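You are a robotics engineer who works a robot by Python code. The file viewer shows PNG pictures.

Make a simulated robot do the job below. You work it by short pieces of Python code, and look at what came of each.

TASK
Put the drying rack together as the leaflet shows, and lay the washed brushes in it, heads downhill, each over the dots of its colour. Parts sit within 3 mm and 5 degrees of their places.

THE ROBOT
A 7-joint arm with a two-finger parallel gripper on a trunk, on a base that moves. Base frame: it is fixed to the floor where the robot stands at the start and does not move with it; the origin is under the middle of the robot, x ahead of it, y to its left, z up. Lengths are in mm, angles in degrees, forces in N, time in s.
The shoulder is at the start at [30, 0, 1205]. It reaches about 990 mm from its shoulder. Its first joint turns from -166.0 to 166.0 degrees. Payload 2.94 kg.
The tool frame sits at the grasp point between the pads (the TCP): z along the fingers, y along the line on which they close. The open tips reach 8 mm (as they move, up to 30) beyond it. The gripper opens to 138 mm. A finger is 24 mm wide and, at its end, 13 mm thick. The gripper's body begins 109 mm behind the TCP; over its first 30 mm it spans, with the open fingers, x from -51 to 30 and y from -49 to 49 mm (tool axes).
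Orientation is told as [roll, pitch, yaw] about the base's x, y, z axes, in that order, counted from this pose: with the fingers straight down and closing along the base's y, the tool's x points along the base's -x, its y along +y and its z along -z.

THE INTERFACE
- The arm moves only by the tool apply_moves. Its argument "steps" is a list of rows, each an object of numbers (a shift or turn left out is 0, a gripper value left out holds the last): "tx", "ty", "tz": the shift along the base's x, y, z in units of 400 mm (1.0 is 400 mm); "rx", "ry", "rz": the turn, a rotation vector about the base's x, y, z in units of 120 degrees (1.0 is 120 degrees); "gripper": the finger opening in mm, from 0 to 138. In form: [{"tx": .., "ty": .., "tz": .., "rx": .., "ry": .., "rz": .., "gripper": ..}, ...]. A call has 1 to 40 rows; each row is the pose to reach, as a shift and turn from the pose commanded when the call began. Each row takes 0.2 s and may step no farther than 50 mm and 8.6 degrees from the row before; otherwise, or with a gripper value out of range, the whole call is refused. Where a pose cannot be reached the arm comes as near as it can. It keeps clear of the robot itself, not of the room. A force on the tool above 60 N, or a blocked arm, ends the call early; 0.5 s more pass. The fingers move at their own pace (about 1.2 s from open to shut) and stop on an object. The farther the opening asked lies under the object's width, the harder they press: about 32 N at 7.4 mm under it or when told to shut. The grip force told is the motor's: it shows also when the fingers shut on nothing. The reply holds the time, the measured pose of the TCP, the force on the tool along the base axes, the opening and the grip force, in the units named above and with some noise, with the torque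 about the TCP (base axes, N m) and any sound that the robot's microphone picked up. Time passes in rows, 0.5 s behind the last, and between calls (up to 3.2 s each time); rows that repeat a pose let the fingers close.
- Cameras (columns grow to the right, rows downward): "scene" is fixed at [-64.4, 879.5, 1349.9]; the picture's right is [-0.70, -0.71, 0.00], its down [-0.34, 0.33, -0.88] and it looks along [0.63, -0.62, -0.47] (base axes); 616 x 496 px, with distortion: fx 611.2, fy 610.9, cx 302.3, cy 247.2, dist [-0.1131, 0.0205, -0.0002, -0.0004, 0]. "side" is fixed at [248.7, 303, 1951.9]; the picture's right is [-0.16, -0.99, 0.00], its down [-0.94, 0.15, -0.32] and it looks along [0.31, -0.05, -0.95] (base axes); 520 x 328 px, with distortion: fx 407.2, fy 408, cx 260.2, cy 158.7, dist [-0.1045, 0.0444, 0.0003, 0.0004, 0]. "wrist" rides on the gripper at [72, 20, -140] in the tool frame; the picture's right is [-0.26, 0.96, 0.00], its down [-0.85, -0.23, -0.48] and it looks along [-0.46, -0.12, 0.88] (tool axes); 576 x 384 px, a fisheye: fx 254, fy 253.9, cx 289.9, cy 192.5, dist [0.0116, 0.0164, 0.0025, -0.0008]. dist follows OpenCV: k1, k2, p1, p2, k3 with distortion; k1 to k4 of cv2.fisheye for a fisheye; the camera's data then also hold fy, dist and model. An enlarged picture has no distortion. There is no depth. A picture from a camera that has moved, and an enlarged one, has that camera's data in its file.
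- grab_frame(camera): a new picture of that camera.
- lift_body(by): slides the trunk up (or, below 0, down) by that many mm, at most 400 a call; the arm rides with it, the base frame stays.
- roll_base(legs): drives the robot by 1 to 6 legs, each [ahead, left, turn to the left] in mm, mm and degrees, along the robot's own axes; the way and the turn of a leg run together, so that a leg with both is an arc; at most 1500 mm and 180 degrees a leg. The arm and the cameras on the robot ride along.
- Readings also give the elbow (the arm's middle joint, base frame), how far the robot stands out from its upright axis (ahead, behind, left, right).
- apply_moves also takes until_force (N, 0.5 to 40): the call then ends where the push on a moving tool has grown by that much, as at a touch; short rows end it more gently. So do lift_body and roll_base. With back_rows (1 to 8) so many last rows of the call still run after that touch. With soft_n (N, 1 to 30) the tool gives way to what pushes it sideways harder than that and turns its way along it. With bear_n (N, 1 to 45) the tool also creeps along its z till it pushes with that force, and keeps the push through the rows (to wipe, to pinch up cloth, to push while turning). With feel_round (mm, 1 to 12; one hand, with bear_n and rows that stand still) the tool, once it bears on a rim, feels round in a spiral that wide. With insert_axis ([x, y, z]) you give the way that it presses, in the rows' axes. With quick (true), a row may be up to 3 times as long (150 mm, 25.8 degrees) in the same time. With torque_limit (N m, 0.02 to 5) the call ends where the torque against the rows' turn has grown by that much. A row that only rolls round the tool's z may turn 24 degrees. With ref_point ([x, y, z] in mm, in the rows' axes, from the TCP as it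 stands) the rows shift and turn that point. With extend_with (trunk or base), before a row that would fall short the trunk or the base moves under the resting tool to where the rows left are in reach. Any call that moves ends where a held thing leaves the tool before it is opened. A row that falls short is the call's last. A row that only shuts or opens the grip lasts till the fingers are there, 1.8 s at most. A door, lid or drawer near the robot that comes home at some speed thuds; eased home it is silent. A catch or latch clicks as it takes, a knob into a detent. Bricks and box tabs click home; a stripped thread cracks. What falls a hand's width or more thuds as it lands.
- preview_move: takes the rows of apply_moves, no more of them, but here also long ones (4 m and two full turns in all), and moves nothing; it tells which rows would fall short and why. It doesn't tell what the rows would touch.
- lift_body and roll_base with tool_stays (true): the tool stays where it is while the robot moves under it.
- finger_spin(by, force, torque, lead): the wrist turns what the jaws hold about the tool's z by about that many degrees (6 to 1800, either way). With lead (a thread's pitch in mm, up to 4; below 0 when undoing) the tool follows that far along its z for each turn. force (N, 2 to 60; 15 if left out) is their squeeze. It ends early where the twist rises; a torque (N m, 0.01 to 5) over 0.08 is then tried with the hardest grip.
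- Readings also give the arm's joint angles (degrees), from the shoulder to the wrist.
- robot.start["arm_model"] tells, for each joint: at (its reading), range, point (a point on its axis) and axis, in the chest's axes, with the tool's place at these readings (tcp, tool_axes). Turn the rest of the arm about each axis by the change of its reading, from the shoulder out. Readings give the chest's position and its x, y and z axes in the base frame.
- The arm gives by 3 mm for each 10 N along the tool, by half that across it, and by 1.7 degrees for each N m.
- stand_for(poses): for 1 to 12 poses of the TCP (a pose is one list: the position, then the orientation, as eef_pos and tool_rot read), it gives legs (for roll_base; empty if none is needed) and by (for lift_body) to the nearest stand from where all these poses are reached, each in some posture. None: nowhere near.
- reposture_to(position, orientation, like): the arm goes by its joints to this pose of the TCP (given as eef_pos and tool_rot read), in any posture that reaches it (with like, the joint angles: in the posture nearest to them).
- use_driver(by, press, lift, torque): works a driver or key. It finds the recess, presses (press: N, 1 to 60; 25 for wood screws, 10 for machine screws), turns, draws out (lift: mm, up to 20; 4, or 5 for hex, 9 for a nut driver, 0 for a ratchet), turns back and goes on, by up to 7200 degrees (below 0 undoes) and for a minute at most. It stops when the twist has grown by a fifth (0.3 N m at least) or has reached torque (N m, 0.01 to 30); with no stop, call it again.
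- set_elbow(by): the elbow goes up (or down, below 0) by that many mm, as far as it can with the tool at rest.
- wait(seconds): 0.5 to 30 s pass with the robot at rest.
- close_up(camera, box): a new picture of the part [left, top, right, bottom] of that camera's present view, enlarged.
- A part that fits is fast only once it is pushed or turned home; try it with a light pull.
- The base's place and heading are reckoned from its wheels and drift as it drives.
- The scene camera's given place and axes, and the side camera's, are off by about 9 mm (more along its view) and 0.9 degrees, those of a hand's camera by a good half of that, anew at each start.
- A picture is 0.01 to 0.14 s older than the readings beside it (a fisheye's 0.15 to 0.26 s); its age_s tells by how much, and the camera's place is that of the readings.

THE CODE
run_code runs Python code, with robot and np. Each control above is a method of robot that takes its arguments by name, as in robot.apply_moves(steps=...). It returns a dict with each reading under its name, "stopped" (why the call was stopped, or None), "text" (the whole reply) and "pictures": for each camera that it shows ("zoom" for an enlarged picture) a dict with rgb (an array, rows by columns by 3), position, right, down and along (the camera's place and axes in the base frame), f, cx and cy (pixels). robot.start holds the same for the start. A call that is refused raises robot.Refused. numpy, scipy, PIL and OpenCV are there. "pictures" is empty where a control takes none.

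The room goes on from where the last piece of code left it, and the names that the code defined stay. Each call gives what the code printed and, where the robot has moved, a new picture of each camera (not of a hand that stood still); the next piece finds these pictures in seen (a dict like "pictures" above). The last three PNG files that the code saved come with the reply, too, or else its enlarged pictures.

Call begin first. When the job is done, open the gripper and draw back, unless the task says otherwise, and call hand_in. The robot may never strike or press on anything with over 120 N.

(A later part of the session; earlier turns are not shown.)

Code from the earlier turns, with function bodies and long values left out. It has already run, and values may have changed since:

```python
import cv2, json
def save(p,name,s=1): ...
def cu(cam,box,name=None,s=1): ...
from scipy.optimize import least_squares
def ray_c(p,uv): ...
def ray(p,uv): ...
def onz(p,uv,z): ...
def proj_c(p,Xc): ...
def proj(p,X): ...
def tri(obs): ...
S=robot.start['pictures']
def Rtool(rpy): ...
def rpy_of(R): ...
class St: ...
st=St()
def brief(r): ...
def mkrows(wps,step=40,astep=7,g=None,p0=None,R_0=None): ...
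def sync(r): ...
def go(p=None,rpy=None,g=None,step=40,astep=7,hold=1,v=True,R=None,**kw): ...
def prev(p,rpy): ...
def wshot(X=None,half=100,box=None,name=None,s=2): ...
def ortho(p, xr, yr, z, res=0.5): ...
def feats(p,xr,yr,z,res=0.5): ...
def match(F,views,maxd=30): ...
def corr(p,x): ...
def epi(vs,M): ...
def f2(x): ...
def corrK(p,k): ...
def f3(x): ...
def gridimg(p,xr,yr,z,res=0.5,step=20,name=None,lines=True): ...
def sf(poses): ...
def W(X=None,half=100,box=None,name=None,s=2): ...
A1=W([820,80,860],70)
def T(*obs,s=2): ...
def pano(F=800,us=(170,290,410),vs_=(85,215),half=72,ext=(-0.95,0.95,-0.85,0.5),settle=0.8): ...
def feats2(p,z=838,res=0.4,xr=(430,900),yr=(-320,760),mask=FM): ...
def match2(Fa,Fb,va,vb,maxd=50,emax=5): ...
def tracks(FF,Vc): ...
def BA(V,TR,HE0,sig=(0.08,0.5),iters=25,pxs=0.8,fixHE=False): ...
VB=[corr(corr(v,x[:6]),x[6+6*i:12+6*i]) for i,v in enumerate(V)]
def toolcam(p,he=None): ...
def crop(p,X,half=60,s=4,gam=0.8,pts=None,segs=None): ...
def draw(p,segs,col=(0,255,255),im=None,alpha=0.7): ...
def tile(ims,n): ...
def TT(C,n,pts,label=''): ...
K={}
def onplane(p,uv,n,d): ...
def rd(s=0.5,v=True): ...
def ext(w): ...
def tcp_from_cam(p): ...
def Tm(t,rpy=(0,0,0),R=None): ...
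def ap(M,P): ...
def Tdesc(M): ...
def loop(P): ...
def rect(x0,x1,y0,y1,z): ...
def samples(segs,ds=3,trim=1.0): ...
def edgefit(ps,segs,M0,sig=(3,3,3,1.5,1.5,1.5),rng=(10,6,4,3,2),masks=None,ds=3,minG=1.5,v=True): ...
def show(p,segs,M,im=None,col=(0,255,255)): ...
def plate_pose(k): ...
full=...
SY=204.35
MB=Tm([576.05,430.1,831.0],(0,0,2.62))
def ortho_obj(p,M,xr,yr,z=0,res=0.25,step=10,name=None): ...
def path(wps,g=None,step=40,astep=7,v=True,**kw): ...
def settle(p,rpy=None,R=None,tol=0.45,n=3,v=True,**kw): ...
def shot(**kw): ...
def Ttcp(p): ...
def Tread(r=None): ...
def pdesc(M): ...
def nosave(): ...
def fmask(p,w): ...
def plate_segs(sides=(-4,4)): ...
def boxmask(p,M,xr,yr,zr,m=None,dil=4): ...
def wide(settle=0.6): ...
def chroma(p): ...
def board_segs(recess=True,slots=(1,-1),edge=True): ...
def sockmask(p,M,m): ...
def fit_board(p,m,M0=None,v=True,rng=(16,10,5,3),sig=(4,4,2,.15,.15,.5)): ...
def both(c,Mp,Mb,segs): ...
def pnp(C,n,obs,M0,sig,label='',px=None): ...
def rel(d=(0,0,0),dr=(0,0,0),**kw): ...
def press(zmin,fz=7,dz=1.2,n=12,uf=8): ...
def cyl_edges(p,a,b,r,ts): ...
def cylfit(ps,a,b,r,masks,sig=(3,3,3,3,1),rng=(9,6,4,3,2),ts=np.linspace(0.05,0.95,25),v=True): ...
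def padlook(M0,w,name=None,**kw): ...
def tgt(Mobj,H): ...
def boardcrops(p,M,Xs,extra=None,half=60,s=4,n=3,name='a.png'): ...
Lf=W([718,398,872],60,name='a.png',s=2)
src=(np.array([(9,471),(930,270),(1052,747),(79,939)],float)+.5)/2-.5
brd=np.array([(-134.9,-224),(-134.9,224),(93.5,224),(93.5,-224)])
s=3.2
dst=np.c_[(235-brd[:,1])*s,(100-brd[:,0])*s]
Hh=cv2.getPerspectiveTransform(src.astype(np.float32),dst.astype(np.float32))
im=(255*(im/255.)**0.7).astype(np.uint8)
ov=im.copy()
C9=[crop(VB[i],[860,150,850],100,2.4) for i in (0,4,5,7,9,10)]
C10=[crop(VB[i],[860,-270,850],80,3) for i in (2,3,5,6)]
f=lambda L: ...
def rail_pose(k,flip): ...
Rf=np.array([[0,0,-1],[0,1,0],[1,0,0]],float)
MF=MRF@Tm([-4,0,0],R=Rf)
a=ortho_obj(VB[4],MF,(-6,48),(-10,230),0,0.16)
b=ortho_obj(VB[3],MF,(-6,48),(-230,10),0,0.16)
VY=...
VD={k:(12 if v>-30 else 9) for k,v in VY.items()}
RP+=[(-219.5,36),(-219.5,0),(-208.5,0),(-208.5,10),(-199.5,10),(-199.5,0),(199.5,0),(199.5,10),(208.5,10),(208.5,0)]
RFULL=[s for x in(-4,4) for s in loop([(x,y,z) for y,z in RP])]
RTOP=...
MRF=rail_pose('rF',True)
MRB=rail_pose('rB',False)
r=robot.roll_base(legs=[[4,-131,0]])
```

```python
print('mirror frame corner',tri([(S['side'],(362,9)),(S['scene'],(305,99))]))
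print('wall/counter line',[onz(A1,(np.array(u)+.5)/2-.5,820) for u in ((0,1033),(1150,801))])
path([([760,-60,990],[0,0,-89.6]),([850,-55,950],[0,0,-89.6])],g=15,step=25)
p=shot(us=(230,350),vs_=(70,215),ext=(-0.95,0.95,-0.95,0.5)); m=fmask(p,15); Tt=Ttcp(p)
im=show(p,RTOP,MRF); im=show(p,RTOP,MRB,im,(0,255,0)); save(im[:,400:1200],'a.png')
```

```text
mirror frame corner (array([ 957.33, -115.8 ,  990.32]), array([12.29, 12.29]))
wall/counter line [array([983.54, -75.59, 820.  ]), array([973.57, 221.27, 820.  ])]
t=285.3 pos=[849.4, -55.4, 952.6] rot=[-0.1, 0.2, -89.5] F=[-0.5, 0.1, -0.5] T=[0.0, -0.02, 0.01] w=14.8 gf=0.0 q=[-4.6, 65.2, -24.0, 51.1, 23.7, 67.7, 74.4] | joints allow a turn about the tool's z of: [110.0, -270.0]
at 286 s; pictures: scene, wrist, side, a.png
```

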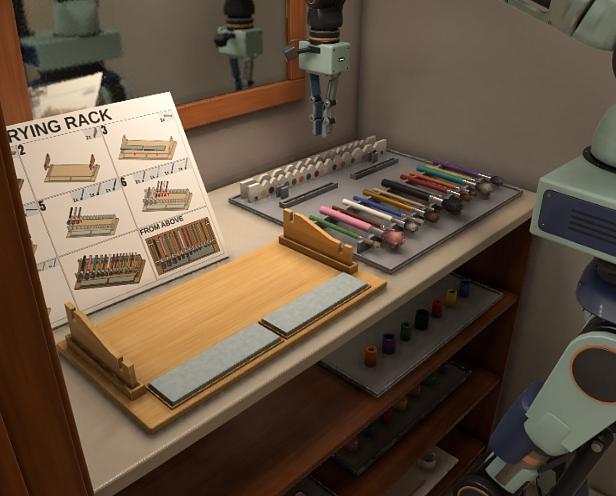

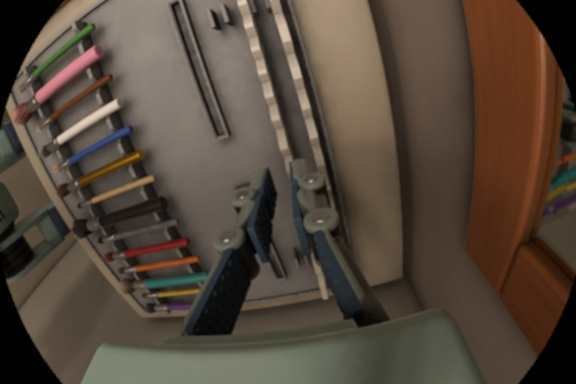

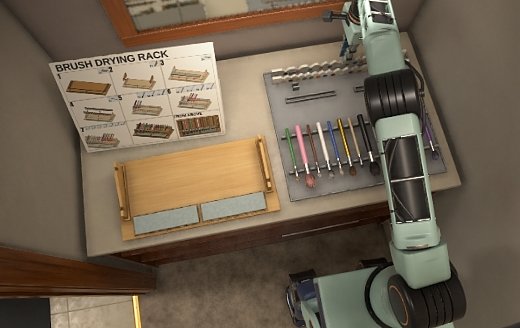

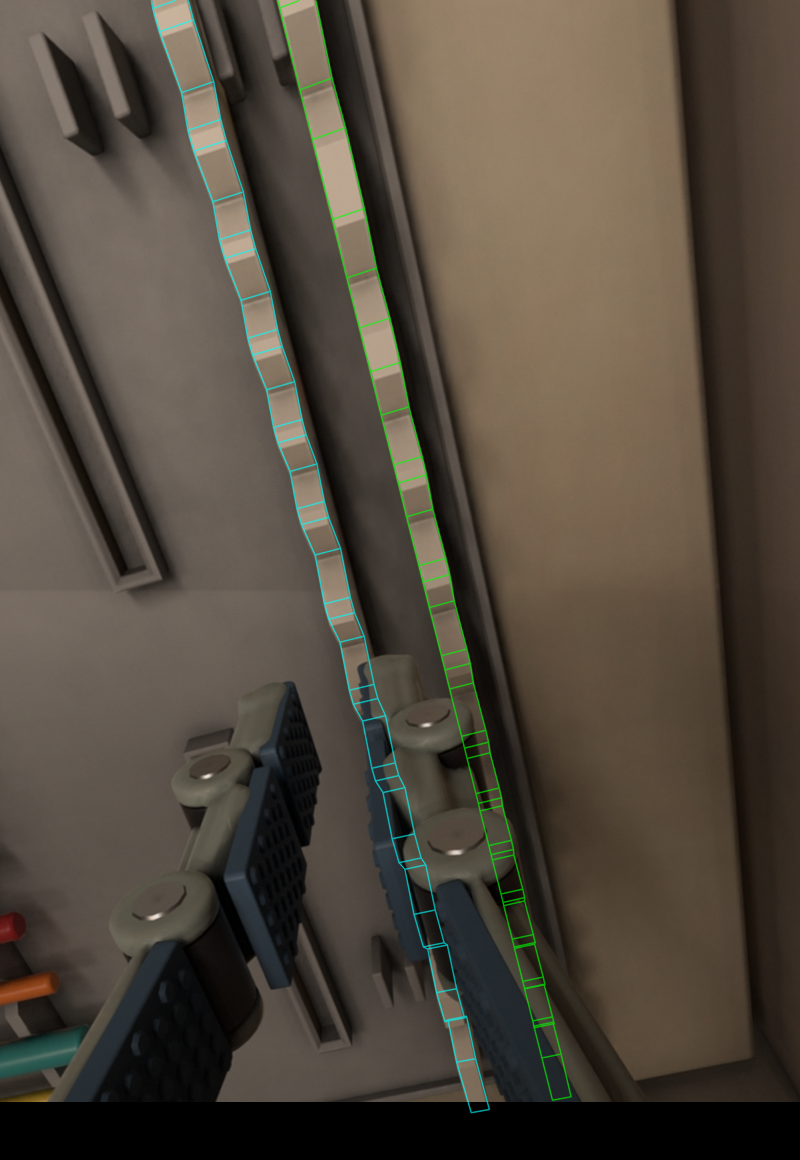

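```python
def raillook(M0,w,name=None,sig=(2,2,1,.15,.3,.5),rng=(8,5,3,2),settle=0.5):
    p=shot(us=(230,350),vs_=(70,215),ext=(-0.95,0.95,-0.95,0.5),settle=settle); m=fmask(p,w); Tt=Ttcp(p)
    if callable(M0): M0=M0(Tt)
    M=edgefit(p,RTOP,M0,sig=sig,masks=[m],rng=rng,ds=2); E=pdesc(np.linalg.inv(M)@Tt); print('tcp in rail',E)
    if name: save(show(p,RTOP,M,col=(255,0,0))[:,450:1100],name)
    return M,E,p
M=edgefit(p,RTOP,MRF,sig=(2,2,1,.15,.3,.5),masks=[m],rng=(8,5,3,2),ds=2); E=pdesc(np.linalg.inv(M)@Tt); print(E)
rel(M[:3,:3]@np.array([0-E[0],-8-E[1],-(E[2]-74)]),[0,0,90-E[5]],step=10,until_force=3)
M,E,p=raillook(M,15,'a.png')
```

```text
fit d [ 0.17  1.4   1.58 -0.04 -0.05 -0.07] n 288 med px 0.18 inl 0.95
[  0.51  -6.51 127.88   0.15   0.07  90.15]
t=288.7 pos=[850.6, -53.7, 895.9] rot=[0.1, 0.2, -89.6] F=[-0.6, 0.4, -0.1] T=[0.02, 0.01, -0.05] w=14.8 gf=0.0 q=[-4.4, 69.7, -22.9, 51.2, 24.5, 62.8, 74.2] | joints allow a turn about the tool's z of: [110.0, -270.0]
fit d [-0.3  -0.74 -1.76  0.03  0.01  0.02] n 251 med px 0.33 inl 0.93
tcp in rail [ 0.08 -8.48 72.28  0.17  0.22 90.12]
at 289 s; pictures: scene, wrist, side, a.png
```

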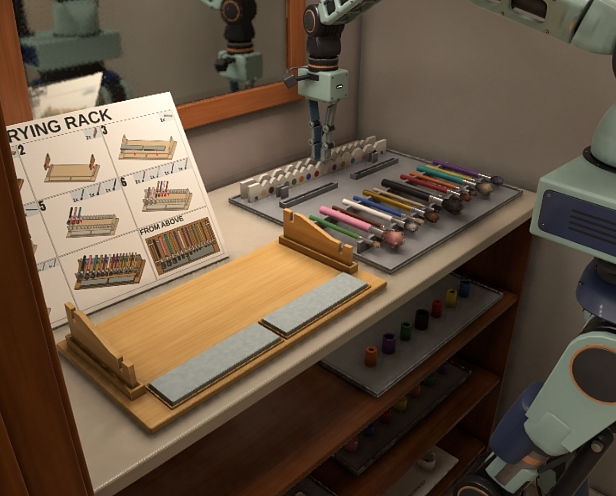

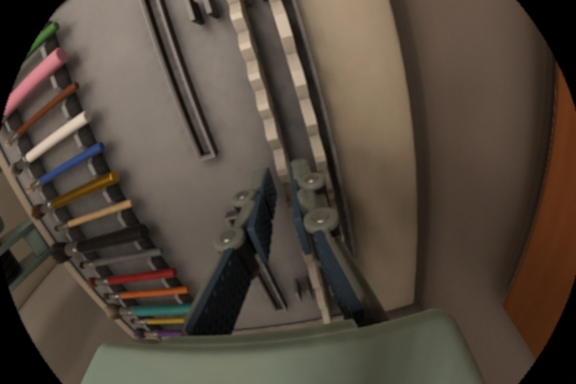

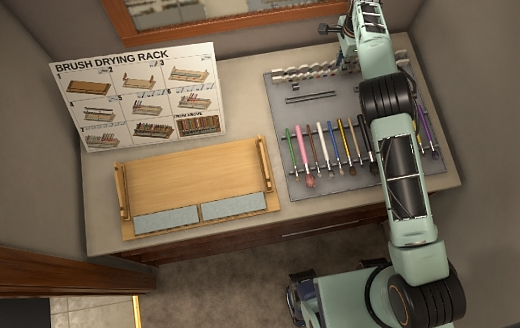

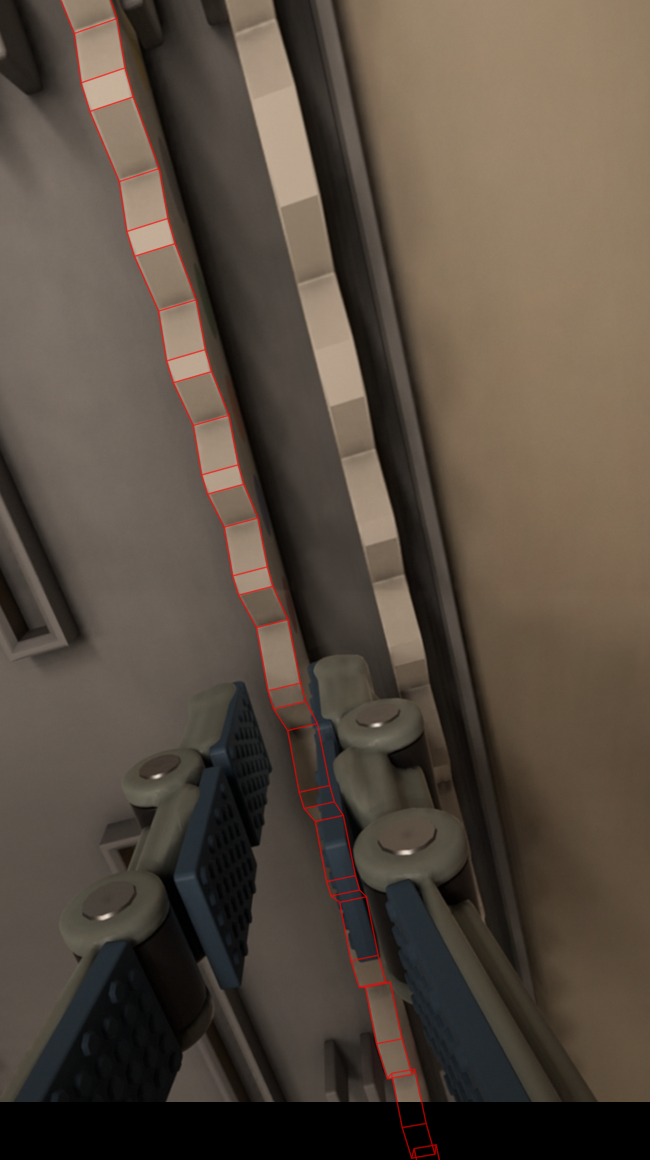

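```python
r=rel([-0.3,0,-13],step=2,until_force=2.5); assert not r['stopped']
M,E,p=raillook(M,15)
r=rel(M[:3,:3]@np.array([0.3-E[0],0,-(E[2]-44)]),step=2,until_force=2.5); assert not r['stopped']
M,E,p=raillook(M,15,'a.png')
cu('scene',[280,120,370,210],'b.png',1.3);
```

```text
t=291.0 pos=[850.6, -54.0, 882.7] rot=[0.1, 0.2, -89.6] F=[0.1, -0.2, -0.3] T=[-0.03, 0.01, 0.01] w=14.8 gf=0.1 q=[-4.1, 71.1, -22.6, 50.8, 24.6, 61.7, 74.0] | joints allow a turn about the tool's z of: [110.0, -270.0]
fit d [ 0.98 -0.73  0.52 -0.03  0.04 -0.04] n 237 med px 0.38 inl 0.93
tcp in rail [ 0.27 -7.01 57.67  0.1   0.2  90.14]
t=293.4 pos=[849.4, -55.6, 867.6] rot=[0.1, 0.2, -89.6] F=[0.3, -0.6, 0.3] T=[-0.02, -0.01, 0.02] w=14.8 gf=0.2 q=[-3.9, 72.4, -22.3, 50.4, 24.8, 60.8, 74.0] | joints allow a turn about the tool's z of: [110.0, -270.0]
fit d [-0.46  1.69 -1.34  0.03  0.07 -0.05] n 215 med px 0.4 inl 0.91
tcp in rail [ 0.5  -7.28 44.16  0.04  0.19 90.15]
at 294 s; pictures: scene, wrist, side, a.png, b.png
```

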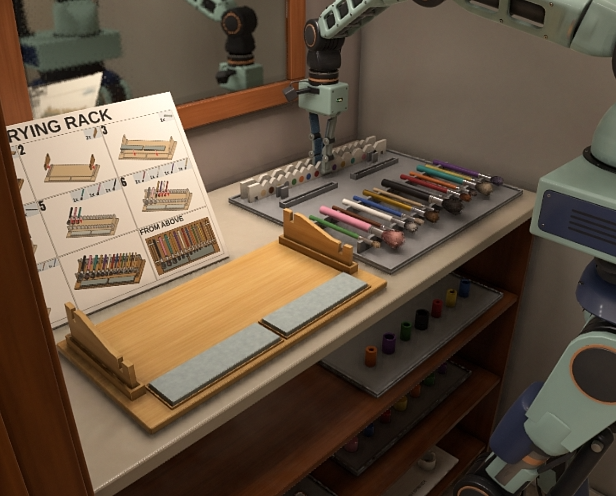

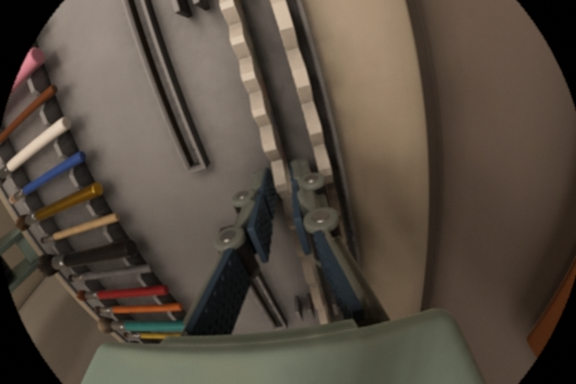

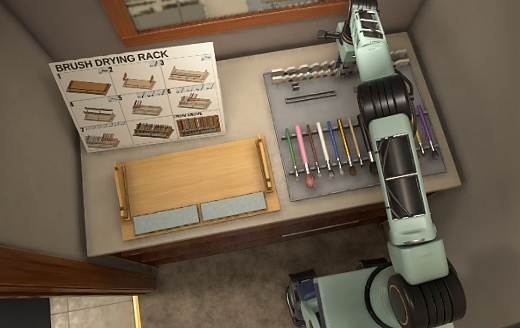

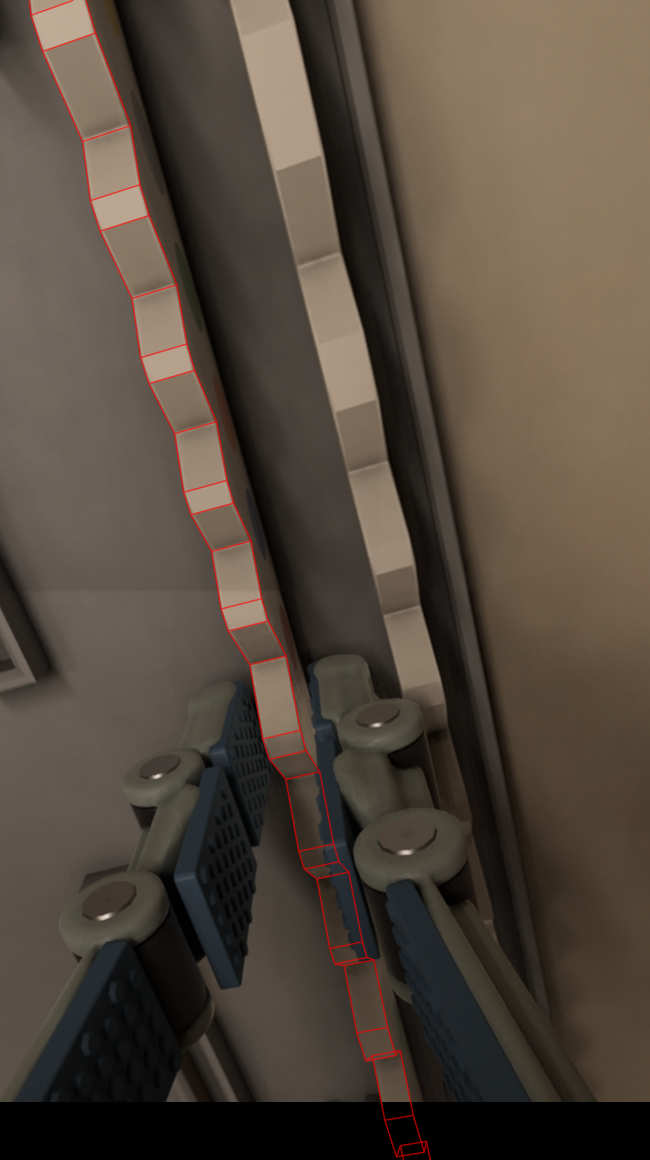

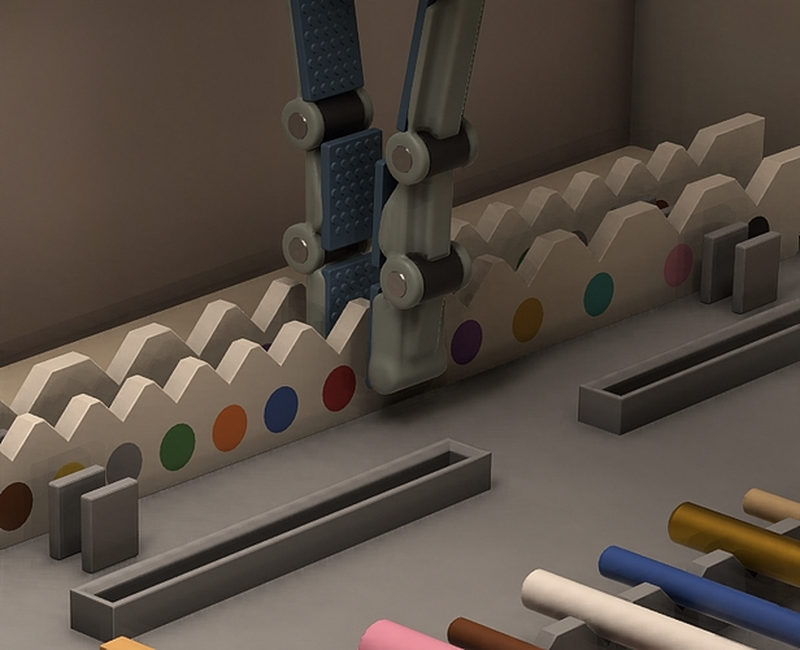

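```python
HR=np.linalg.inv(Tm([0,E[1],E[2]],R=Rtool([0,0,90])))
r=go(g=0,hold=3); rd()
r=rel([0,0,6],step=1.5,until_force=6); rd()
r=rel([0,0,45],step=4,until_force=5); rd()
M,E,p=raillook(lambda Tt:Tt@HR,8,'a.png',sig=(.5,1,1,1,.3,.5)); HR=np.linalg.inv(Ttcp(p))@M
cu('scene',[220,90,410,230],'b.png',1.6);
```

```text
t=295.1 pos=[849.4, -55.6, 867.6] rot=[0.1, 0.2, -89.6] F=[-0.4, 0.1, -0.2] T=[-0.01, 0.02, -0.02] w=8.0 gf=32.1 q=[-3.9, 72.4, -22.4, 50.4, 24.8, 60.8, 74.1] | mean force: [-0.2, -0.04, -0.07] | joints allow a turn about the tool's z of: [110.0, -270.0]
295.6 [849.4, -55.6, 867.6] [0.1, 0.2, -89.6] F [-0.41, -0.29, 0.04] T [0.0, 0.02, -0.03] chest [152.7, 3.2, 1204.0] w 8.0
t=297.0 pos=[850.2, -54.4, 876.1] rot=[0.1, 0.2, -89.6] F=[0.1, 0.4, -1.1] T=[0.02, 0.0, 0.02] w=8.0 gf=31.8 q=[-4.0, 71.7, -22.4, 50.7, 24.7, 61.2, 74.0] | joints allow a turn about the tool's z of: [110.0, -270.0]
297.5 [850.2, -54.3, 876.0] [0.1, 0.2, -89.6] F [-0.13, -0.18, -1.5] T [0.0, -0.02, 0.01] chest [152.8, 3.2, 1204.0] w 8.0
t=300.3 pos=[849.3, -54.9, 919.4] rot=[0.2, 0.2, -89.6] F=[0.0, 0.6, -1.7] T=[0.02, 0.03, -0.02] w=8.0 gf=32.2 q=[-4.4, 67.2, -23.0, 52.2, 23.8, 64.2, 74.1] | joints allow a turn about the tool's z of: [110.0, -270.0]
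300.8 [849.3, -54.9, 919.2] [0.1, 0.2, -89.6] F [-0.22, 0.35, -1.45] T [0.01, -0.01, 0.02] chest [152.8, 3.2, 1204.0] w 8.0
fit d [ 0.29  0.08 -0.12  0.09  0.11 -0.07] n 192 med px 0.44 inl 0.88
tcp in rail [-0.36 -7.3  44.29 -0.11  0.09 90.07]
at 301 s; pictures: scene, wrist, side, a.png, b.png
```

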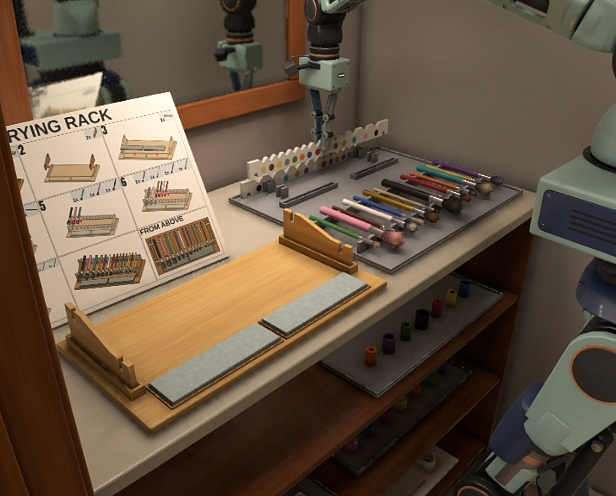

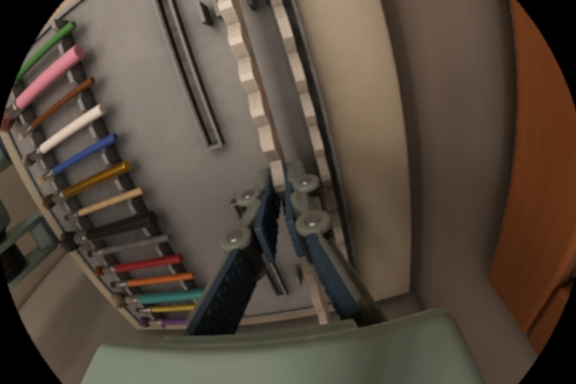

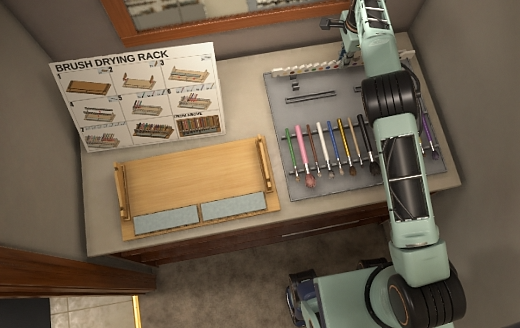

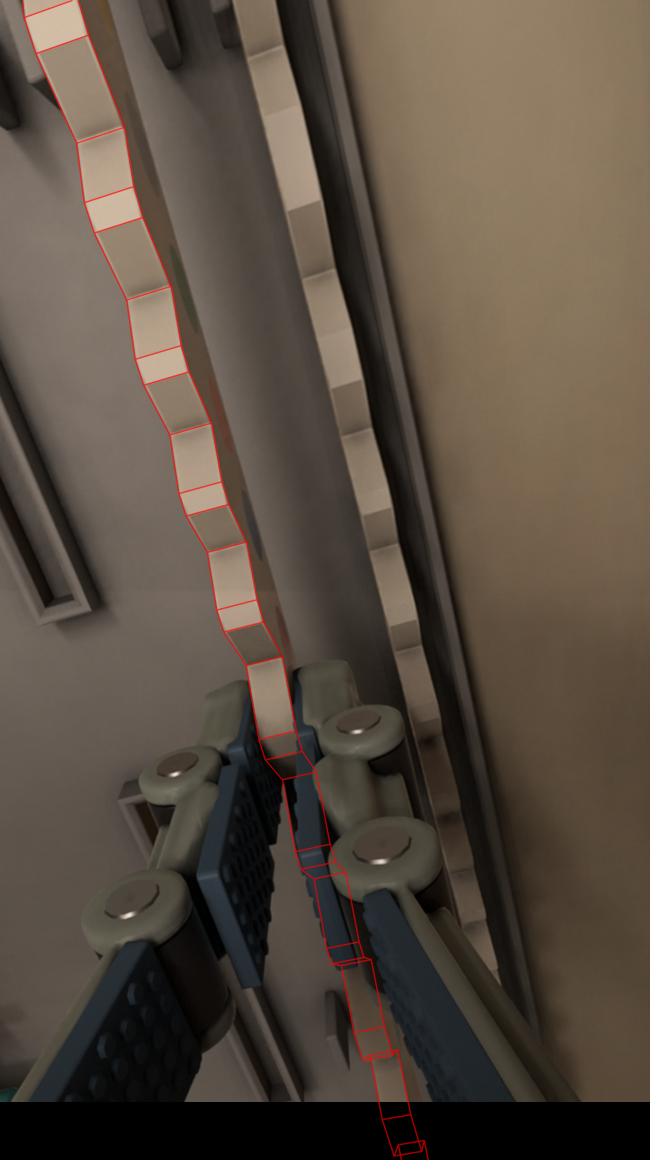

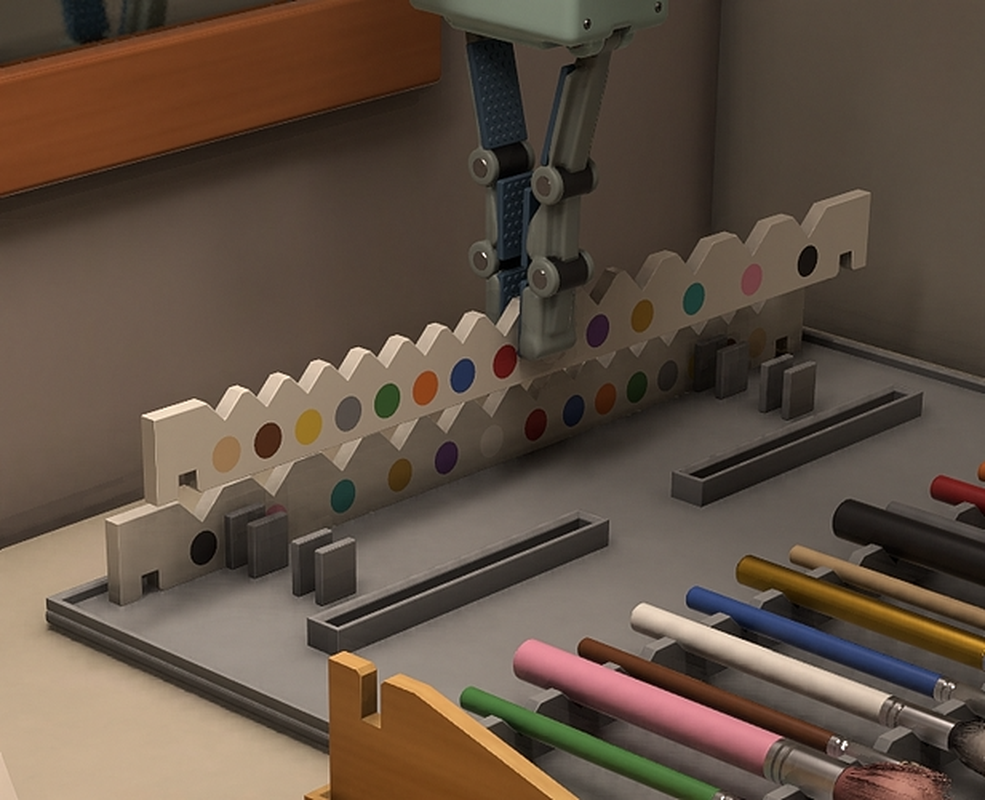

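```python
path([([840,-50,980],[0,0,-89.6]),([640,30,1005],[0,0,-89.6])],step=25)
go([640,30,1005],[0,0,0],astep=5); go([640,30,1005],[0,0,92.6],astep=5)
MRtB=MB@Tm([55,0,38]); MRtF=MB@Tm([-55,0,18])
P,o=tgt(MRtB@Tm([0,0,40]),HR); print(P,o); prev(P,o)
path([([600,200,1005],[0,0,92.6]),([P[0],P[1],1000],o)],step=25)
```

```text
t=304.2 pos=[640.1, 28.6, 1004.5] rot=[0.1, -0.2, -89.6] F=[-0.1, 0.2, -0.8] T=[-0.03, 0.04, 0.0] w=8.0 gf=31.9 q=[-25.8, 30.0, -28.1, 110.2, 19.4, 44.4, 76.7] | joints allow a turn about the tool's z of: [130.0, -310.0]
t=308.4 pos=[639.4, 28.5, 1005.7] rot=[-0.1, -0.1, -0.1] F=[0.5, 0.2, -0.7] T=[-0.01, 0.04, -0.03] w=8.0 gf=31.9 q=[-8.5, 27.1, -6.7, 110.3, 4.4, 42.7, -0.4] | joints allow a turn about the tool's z of: [220.0, -230.0]
t=312.5 pos=[639.7, 28.7, 1002.7] rot=[-0.2, -0.3, 92.6] F=[-0.1, 0.0, -1.9] T=[0.0, -0.04, 0.02] w=8.0 gf=32.1 q=[9.8, 27.9, 15.4, 110.4, -10.1, 43.0, -81.0] | joints allow a turn about the tool's z of: [310.0, -130.0]
[630.97 425.31 953.29] [-0.11  0.09 92.69]
every row is in reach
t=316.5 pos=[632.0, 423.3, 1001.5] rot=[-0.1, -0.1, 92.8] F=[0.2, 0.6, -1.3] T=[-0.03, 0.01, -0.03] w=8.0 gf=31.7 q=[-33.8, 49.6, 15.9, 71.4, -13.8, 60.7, -41.5] | joints allow a turn about the tool's z of: [250.0, -150.0]
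at 317 s; pictures: scene, wrist, side
```

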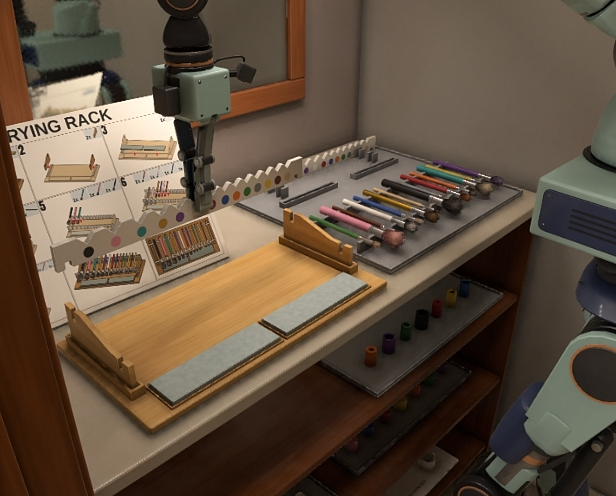

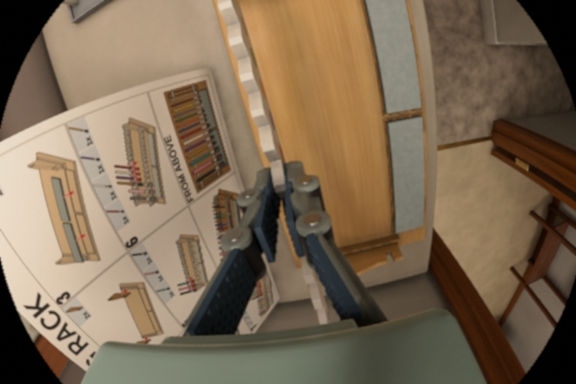

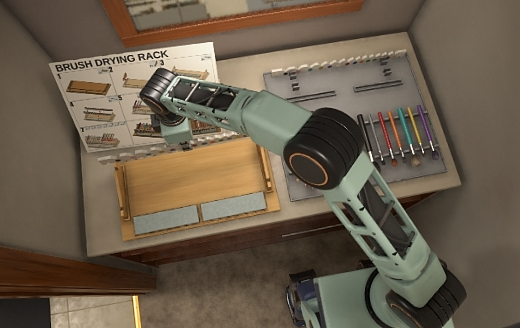

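```python
r=go([P[0],P[1],950],o,step=8,until_force=3); rd(0.8)
MPL=MB@Tm([0,SY,0]); MPR=MB@Tm([0,-SY,0])
def zoomat(cam,X,half,cal=None):
    c=S[cam] if cal is None else corr(S[cam],cal)
    u,v=proj(c,X)[0]; h,w=S[cam]['rgb'].shape[:2]; hy=half*h/w
    u=np.clip(u,half,w-half); v=np.clip(v,hy,h-hy)
    p=dict(robot.close_up(camera=cam,box=[float(u-half),float(v-hy),float(u+half),float(v+hy)])['pictures']['zoom'])
    return p if cal is None else corr(p,cal)
Z=[zoomat('scene',ap(MPL,[0,0,45]),62),zoomat('scene',ap(MPR,[0,0,45]),62)]
save(np.hstack([z['rgb'] for z in Z]),'a.png',1.25)
Z2=[zoomat('side',ap(MPL,[0,0,45]),58),zoomat('side',ap(MPR,[0,0,45]),58)]
save(np.hstack([z['rgb'] for z in Z2]),'b.png',1.5)
```

```text
t=319.1 pos=[630.1, 425.0, 949.8] rot=[-0.2, 0.0, 92.9] F=[-0.9, -0.2, -1.1] T=[-0.01, -0.01, 0.0] w=8.0 gf=31.6 q=[-34.3, 54.1, 15.1, 71.9, -14.8, 55.8, -40.9] | joints allow a turn about the tool's z of: [250.0, -150.0]
319.9 [630.2, 424.9, 950.0] [-0.2, 0.0, 92.9] F [0.11, -0.02, -1.16] T [-0.03, -0.01, -0.02] chest [152.8, 3.3, 1204.4] w 8.0
at 320 s; pictures: scene, wrist, side, a.png, b.png
```

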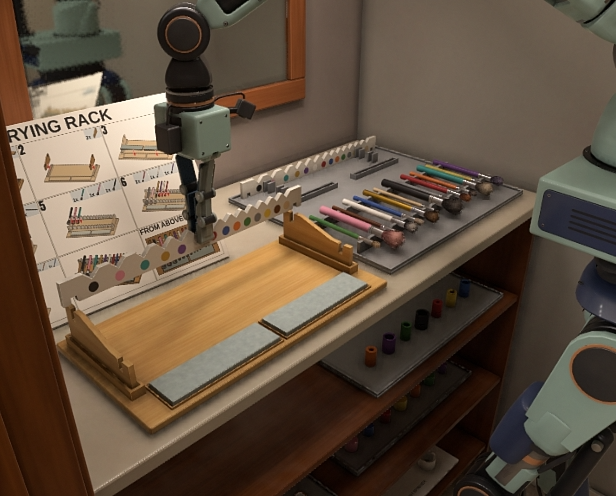

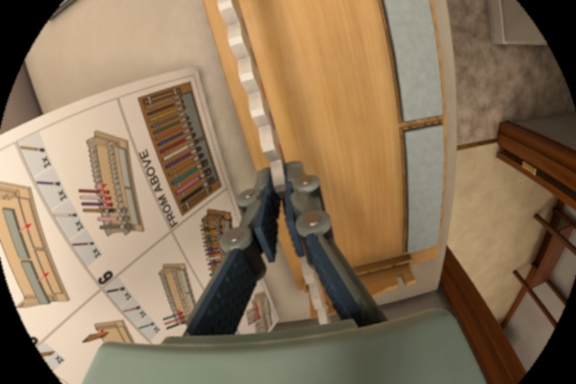

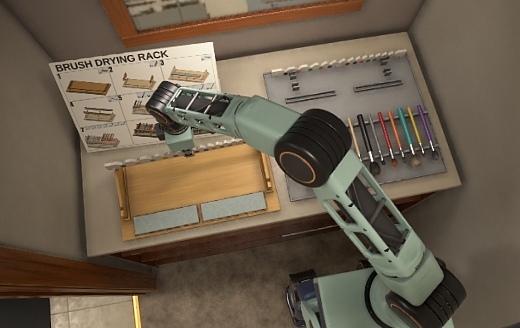

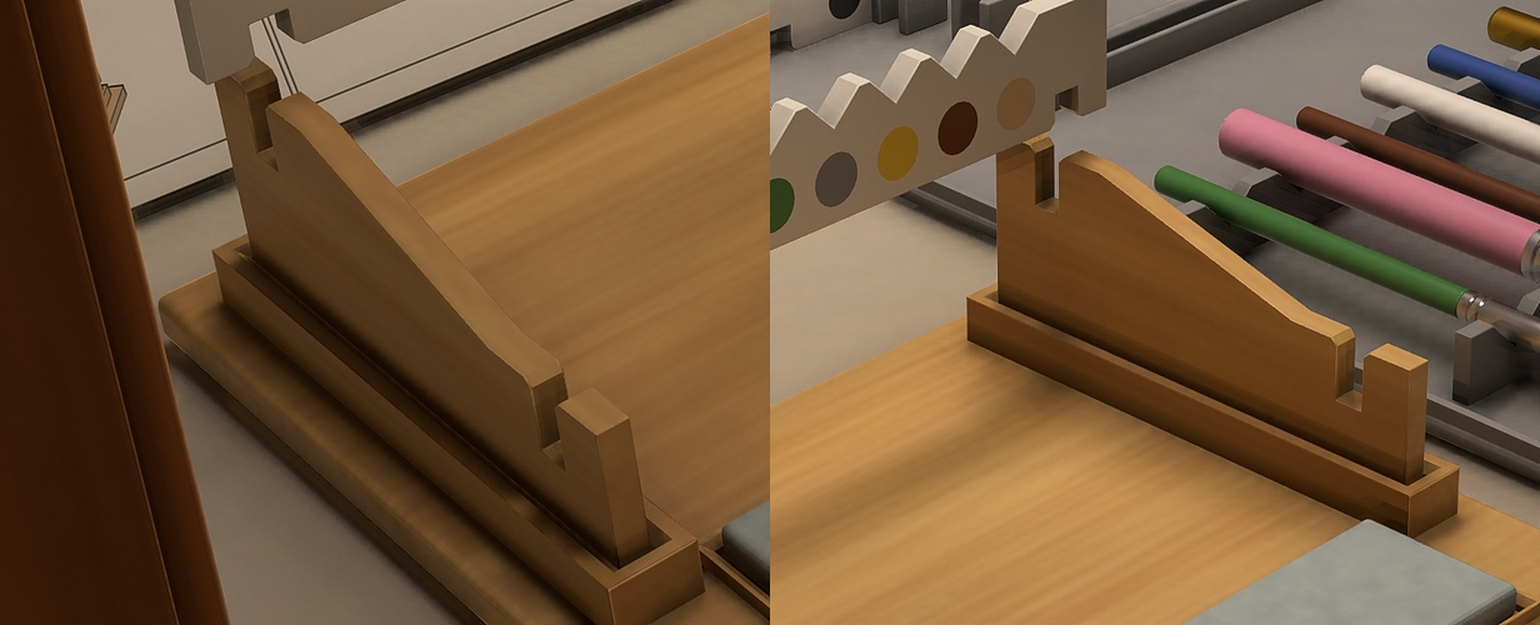

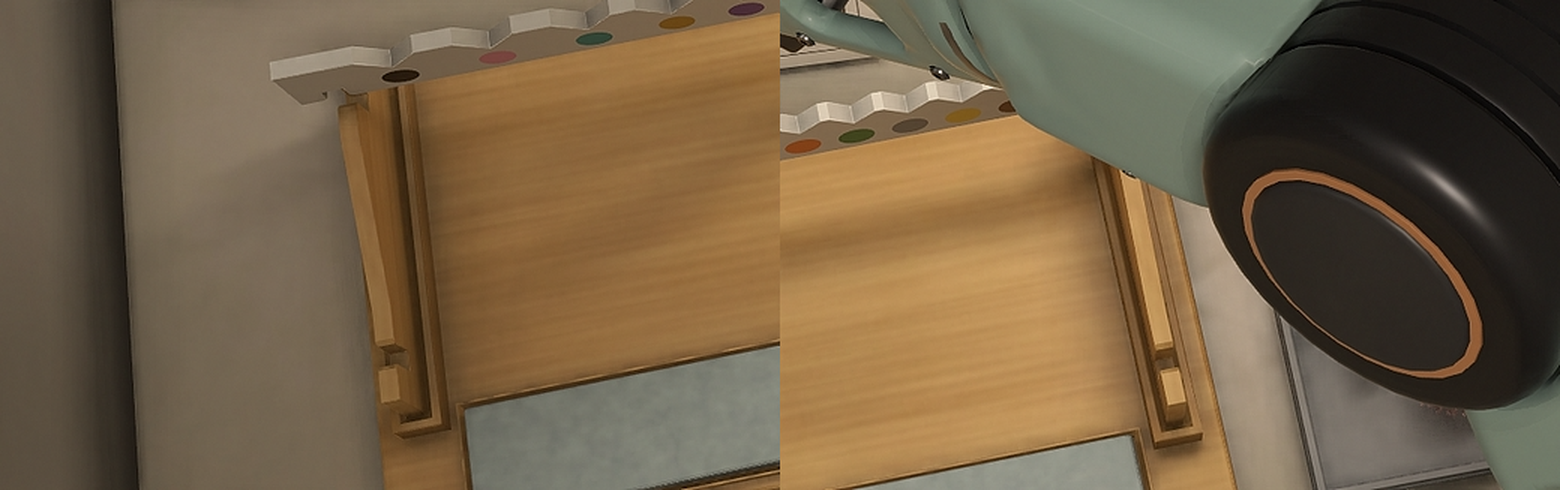

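```python
def calcam(Z,sc,obs,sig=(1,1,1,10,10,12)):
    w=Z[0]['rgb'].shape[1]; O=[]
    for X,(x,y) in obs:
        x=(x+.5)/sc-.5;y=(y+.5)/sc-.5; O.append((Z[int(x//w)],X,np.array([x%w,y])))
    f=lambda c:np.r_[np.concatenate([proj(corr(z,c),X)[0]-u for z,X,u in O]),c/np.array(sig)]
    s=least_squares(f,np.zeros(6)); print(s.x,np.linalg.norm(s.fun[:-6].reshape(-1,2),axis=1)); return s.x
L_=lambda *x:ap(MPL,x); R_=lambda *x:ap(MPR,x)
CS=calcam(Z,1.25,[(L_(-75,4,46),(597,436)),(L_(-75,-4,46),(631,419)),(L_(-82,10.5,12.8),(610,590)),(L_(-82,-10.5,12.8),(697,540)),(L_(82,10.5,12.8),(213,249)),(L_(82,10.5,0),(221,302)),(L_(-59.5,4,28),(565,468)),(L_(50.5,4,48),(275,168)),
 (R_(-75,4,46),(1411,368)),(R_(-75,-4,46),(1428,359)),(R_(-82,10.5,12.8),(1411,492)),(R_(-82,-10.5,12.8),(1459,466)),(R_(82,10.5,12.8),(967,296)),(R_(82,10.5,0),(968,341)),(R_(-59.5,4,28),(1361,411)),(R_(50.5,4,48),(1059,213))])
CD=calcam(Z2,1.5,[(L_(-75,4,46),(381,403)),(L_(-75,-4,46),(400,400)),(L_(-82,10.5,12.8),(394,429)),(R_(-75,4,46),(1166,405)),(R_(-75,-4,46),(1185,402)),(R_(-82,10.5,12.8),(1154,438)),(R_(-82,-10.5,12.8),(1202,431))])
def ends(xb,Mr,name='a.png',h=24,side=True):
    zs=[zoomat('scene',ap(M_,[xb,0,(70 if xb>0 else 50)]),h,CS) for M_ in (MPL,MPR)]
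    if side: zs+=[zoomat('side',ap(M_,[xb,0,70]),22,CD) for M_ in (MPL,MPR)]
    ims=[]
    for z in zs:
        z['rgb']=(255*(z['rgb']/255.)**0.75).astype(np.uint8)
        if z['rgb'].shape[:2]!=zs[0]['rgb'].shape[:2]:
            o=np.zeros_like(zs[0]['rgb']); a=z['rgb'][:o.shape[0],:o.shape[1]]; o[:a.shape[0],:a.shape[1]]=a; z['rgb']=o
        im=show(z,full,MPL,None,(0,255,0)); im=show(z,full,MPR,im,(0,255,0))
        if Mr is not None: im=show(z,RFULL,Mr,im)
        ims.append(im)
    save(tile(ims,2),name); return zs
Mr=Tread()@HR; print(Tdesc(np.linalg.inv(MB)@Mr))
zs=ends(55,Mr)
```

```text
[ 0.28  0.6   0.27 -2.27  5.37 15.39] [3.09 4.22 3.57 2.6  3.32 3.21 0.4  3.37 1.35 2.33 4.59 2.4  1.85 3.17 2.12 0.54]
[  1.15  -0.24   0.07   8.03 -16.82  -8.61] [1.08 1.68 2.75 0.85 1.4  2.13 0.16]
[54.26 -0.3  74.72  0.09 -0.09  0.21]
at 320 s; pictures: a.png
```

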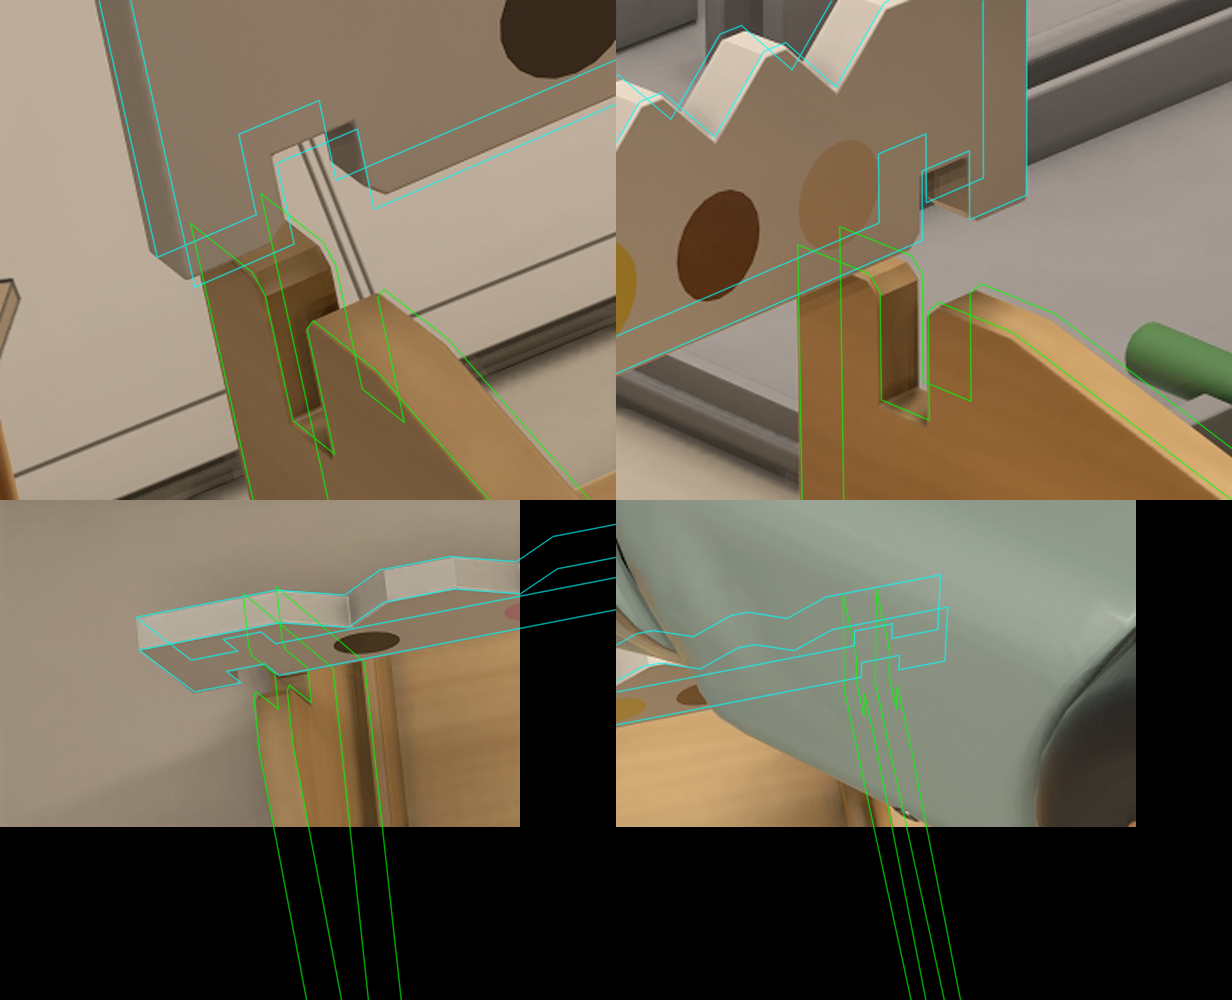

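```python
rel([0.6,0.2,-5],[0,0,-0.1],step=2,until_force=3,v=False); rd()
press(926,2.5,2.5,8,4);
Mr=Tread()@HR; print(Tdesc(np.linalg.inv(MB)@Mr))
zs=ends(55,Mr,side=False)
```

```text
321.4 [632.2, 424.7, 946.2] [-0.2, 0.0, 92.9] F [-0.11, -0.36, -1.44] T [-0.03, 0.01, 0.01] chest [152.8, 3.3, 1204.4] w 8.0
322.4 [631.0, 425.8, 942.6] [-0.2, 0.0, 92.9] F [-0.44, 0.3, -0.64] T [-0.02, -0.01, 0.0] chest [152.8, 3.3, 1204.4] w 8.0
323.5 [632.6, 424.9, 940.0] [-0.2, 0.0, 92.9] F [-0.19, 0.23, -1.2] T [0.01, -0.01, -0.01] chest [152.8, 3.3, 1204.4] w 8.0
324.6 [632.0, 426.0, 937.8] [-0.2, 0.0, 92.9] F [0.17, 0.16, -0.87] T [-0.05, -0.01, -0.01] chest [152.8, 3.3, 1204.4] w 8.0
325.8 [632.9, 424.8, 934.6] [-0.2, 0.0, 92.9] F [-0.02, 0.41, -1.39] T [-0.02, 0.01, 0.0] chest [152.8, 3.3, 1204.4] w 8.0
327.0 [632.2, 423.9, 933.5] [0.0, -0.1, 93.0] F [-0.1, 0.26, -0.98] T [0.02, -0.02, 0.0] chest [152.8, 3.3, 1204.4] w 8.0
328.0 [632.9, 425.6, 929.7] [0.0, -0.1, 93.0] F [-0.1, -0.02, -1.1] T [-0.02, -0.02, 0.03] chest [152.8, 3.3, 1204.4] w 8.0
329.2 [632.5, 424.1, 927.7] [-0.1, -0.2, 92.7] F [0.45, 0.69, -1.06] T [0.01, 0.01, -0.07] chest [152.8, 3.3, 1204.4] w 8.0
330.5 [631.4, 424.1, 924.5] [-0.2, 0.3, 92.7] F [0.85, 0.0, -1.28] T [-0.04, -0.02, -0.07] chest [152.8, 3.3, 1204.4] w 8.0
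[55.45 -1.39 49.18 -0.21 -0.09  0.01]
at 330 s; pictures: scene, wrist, side, a.png
```

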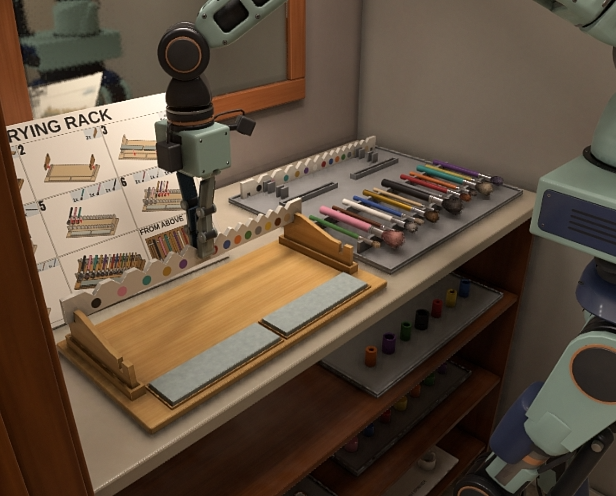

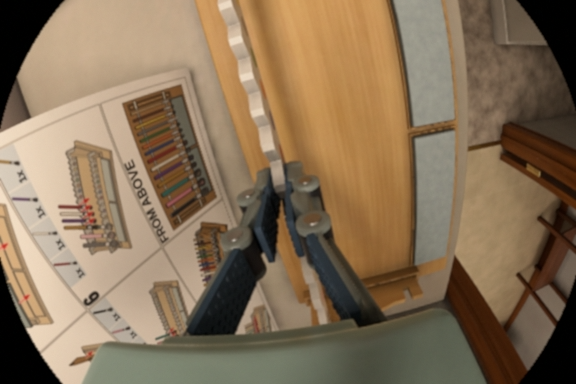

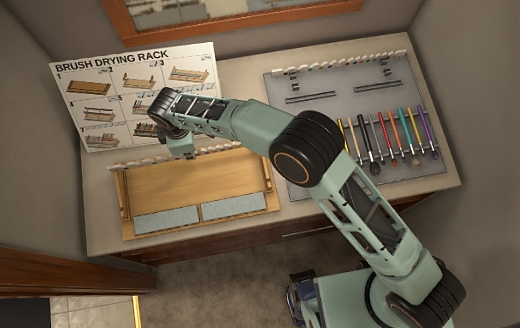

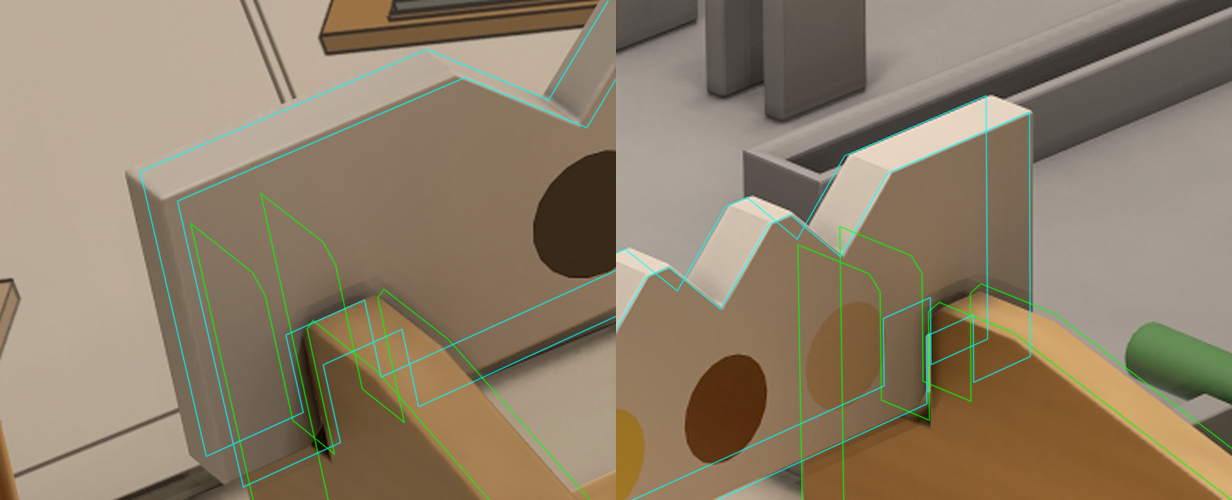

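```python
rel([0,0.6,0],v=False)
press(908,5,1.5,12,6);
Mr=Tread()@HR; print(Tdesc(np.linalg.inv(MB)@Mr),st.p)
zs=ends(55,MRtB,side=False)
```

```text
332.0 [632.1, 426.6, 923.9] [-0.1, 0.4, 92.6] F [0.4, -0.18, -1.02] T [0.03, -0.03, -0.04] chest [152.8, 3.3, 1204.4] w 8.0
333.1 [631.0, 425.0, 921.0] [-0.1, 0.4, 92.6] F [-0.19, 0.02, -0.99] T [-0.02, 0.02, -0.05] chest [152.8, 3.3, 1204.4] w 8.0
334.4 [631.5, 425.5, 917.7] [-0.1, 0.5, 92.6] F [0.0, -0.35, -0.93] T [-0.02, -0.01, 0.01] chest [152.8, 3.3, 1204.4] w 8.0
335.8 [630.8, 425.1, 916.7] [-0.1, 0.3, 92.7] F [0.24, 0.03, -1.15] T [-0.04, -0.01, -0.08] chest [152.8, 3.3, 1204.4] w 8.0
336.9 [631.3, 425.7, 916.4] [-0.1, 0.3, 92.7] F [0.52, 0.31, -1.3] T [-0.03, 0.01, -0.05] chest [152.8, 3.3, 1204.4] w 8.0
337.9 [631.4, 425.7, 916.0] [-0.1, 0.3, 92.6] F [0.18, -0.2, -1.01] T [0.02, -0.02, -0.06] chest [152.8, 3.3, 1204.4] w 8.0
339.0 [631.3, 425.8, 913.6] [-0.1, 0.5, 92.6] F [0.59, -0.09, -1.38] T [-0.04, 0.0, -0.04] chest [152.8, 3.3, 1204.4] w 8.0
340.1 [631.2, 425.0, 912.9] [-0.1, 0.2, 92.6] F [0.02, 0.05, 0.11] T [0.23, 0.03, -0.07] chest [152.7, 3.2, 1204.4] w 8.0
341.2 [631.2, 425.0, 912.9] [-0.1, 0.2, 92.6] F [-0.11, -0.06, 2.54] T [0.1, 0.05, 0.0] chest [152.5, 3.0, 1204.4] w 8.0
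342.4 [631.2, 425.3, 912.9] [-0.2, 0.2, 92.6] F [0.9, -0.81, 4.27] T [0.04, -0.02, -0.02] chest [152.5, 2.9, 1204.4] w 8.0
343.4 [631.3, 425.5, 912.5] [-0.2, 0.2, 92.6] F [0.8, -0.76, 5.7] T [0.08, -0.01, -0.03] chest [152.3, 2.7, 1204.4] w 8.0
[55.43  0.09 37.19 -0.11 -0.09 -0.09] [631.57 426.11 908.5 ]
at 343 s; pictures: scene, wrist, side, a.png
```

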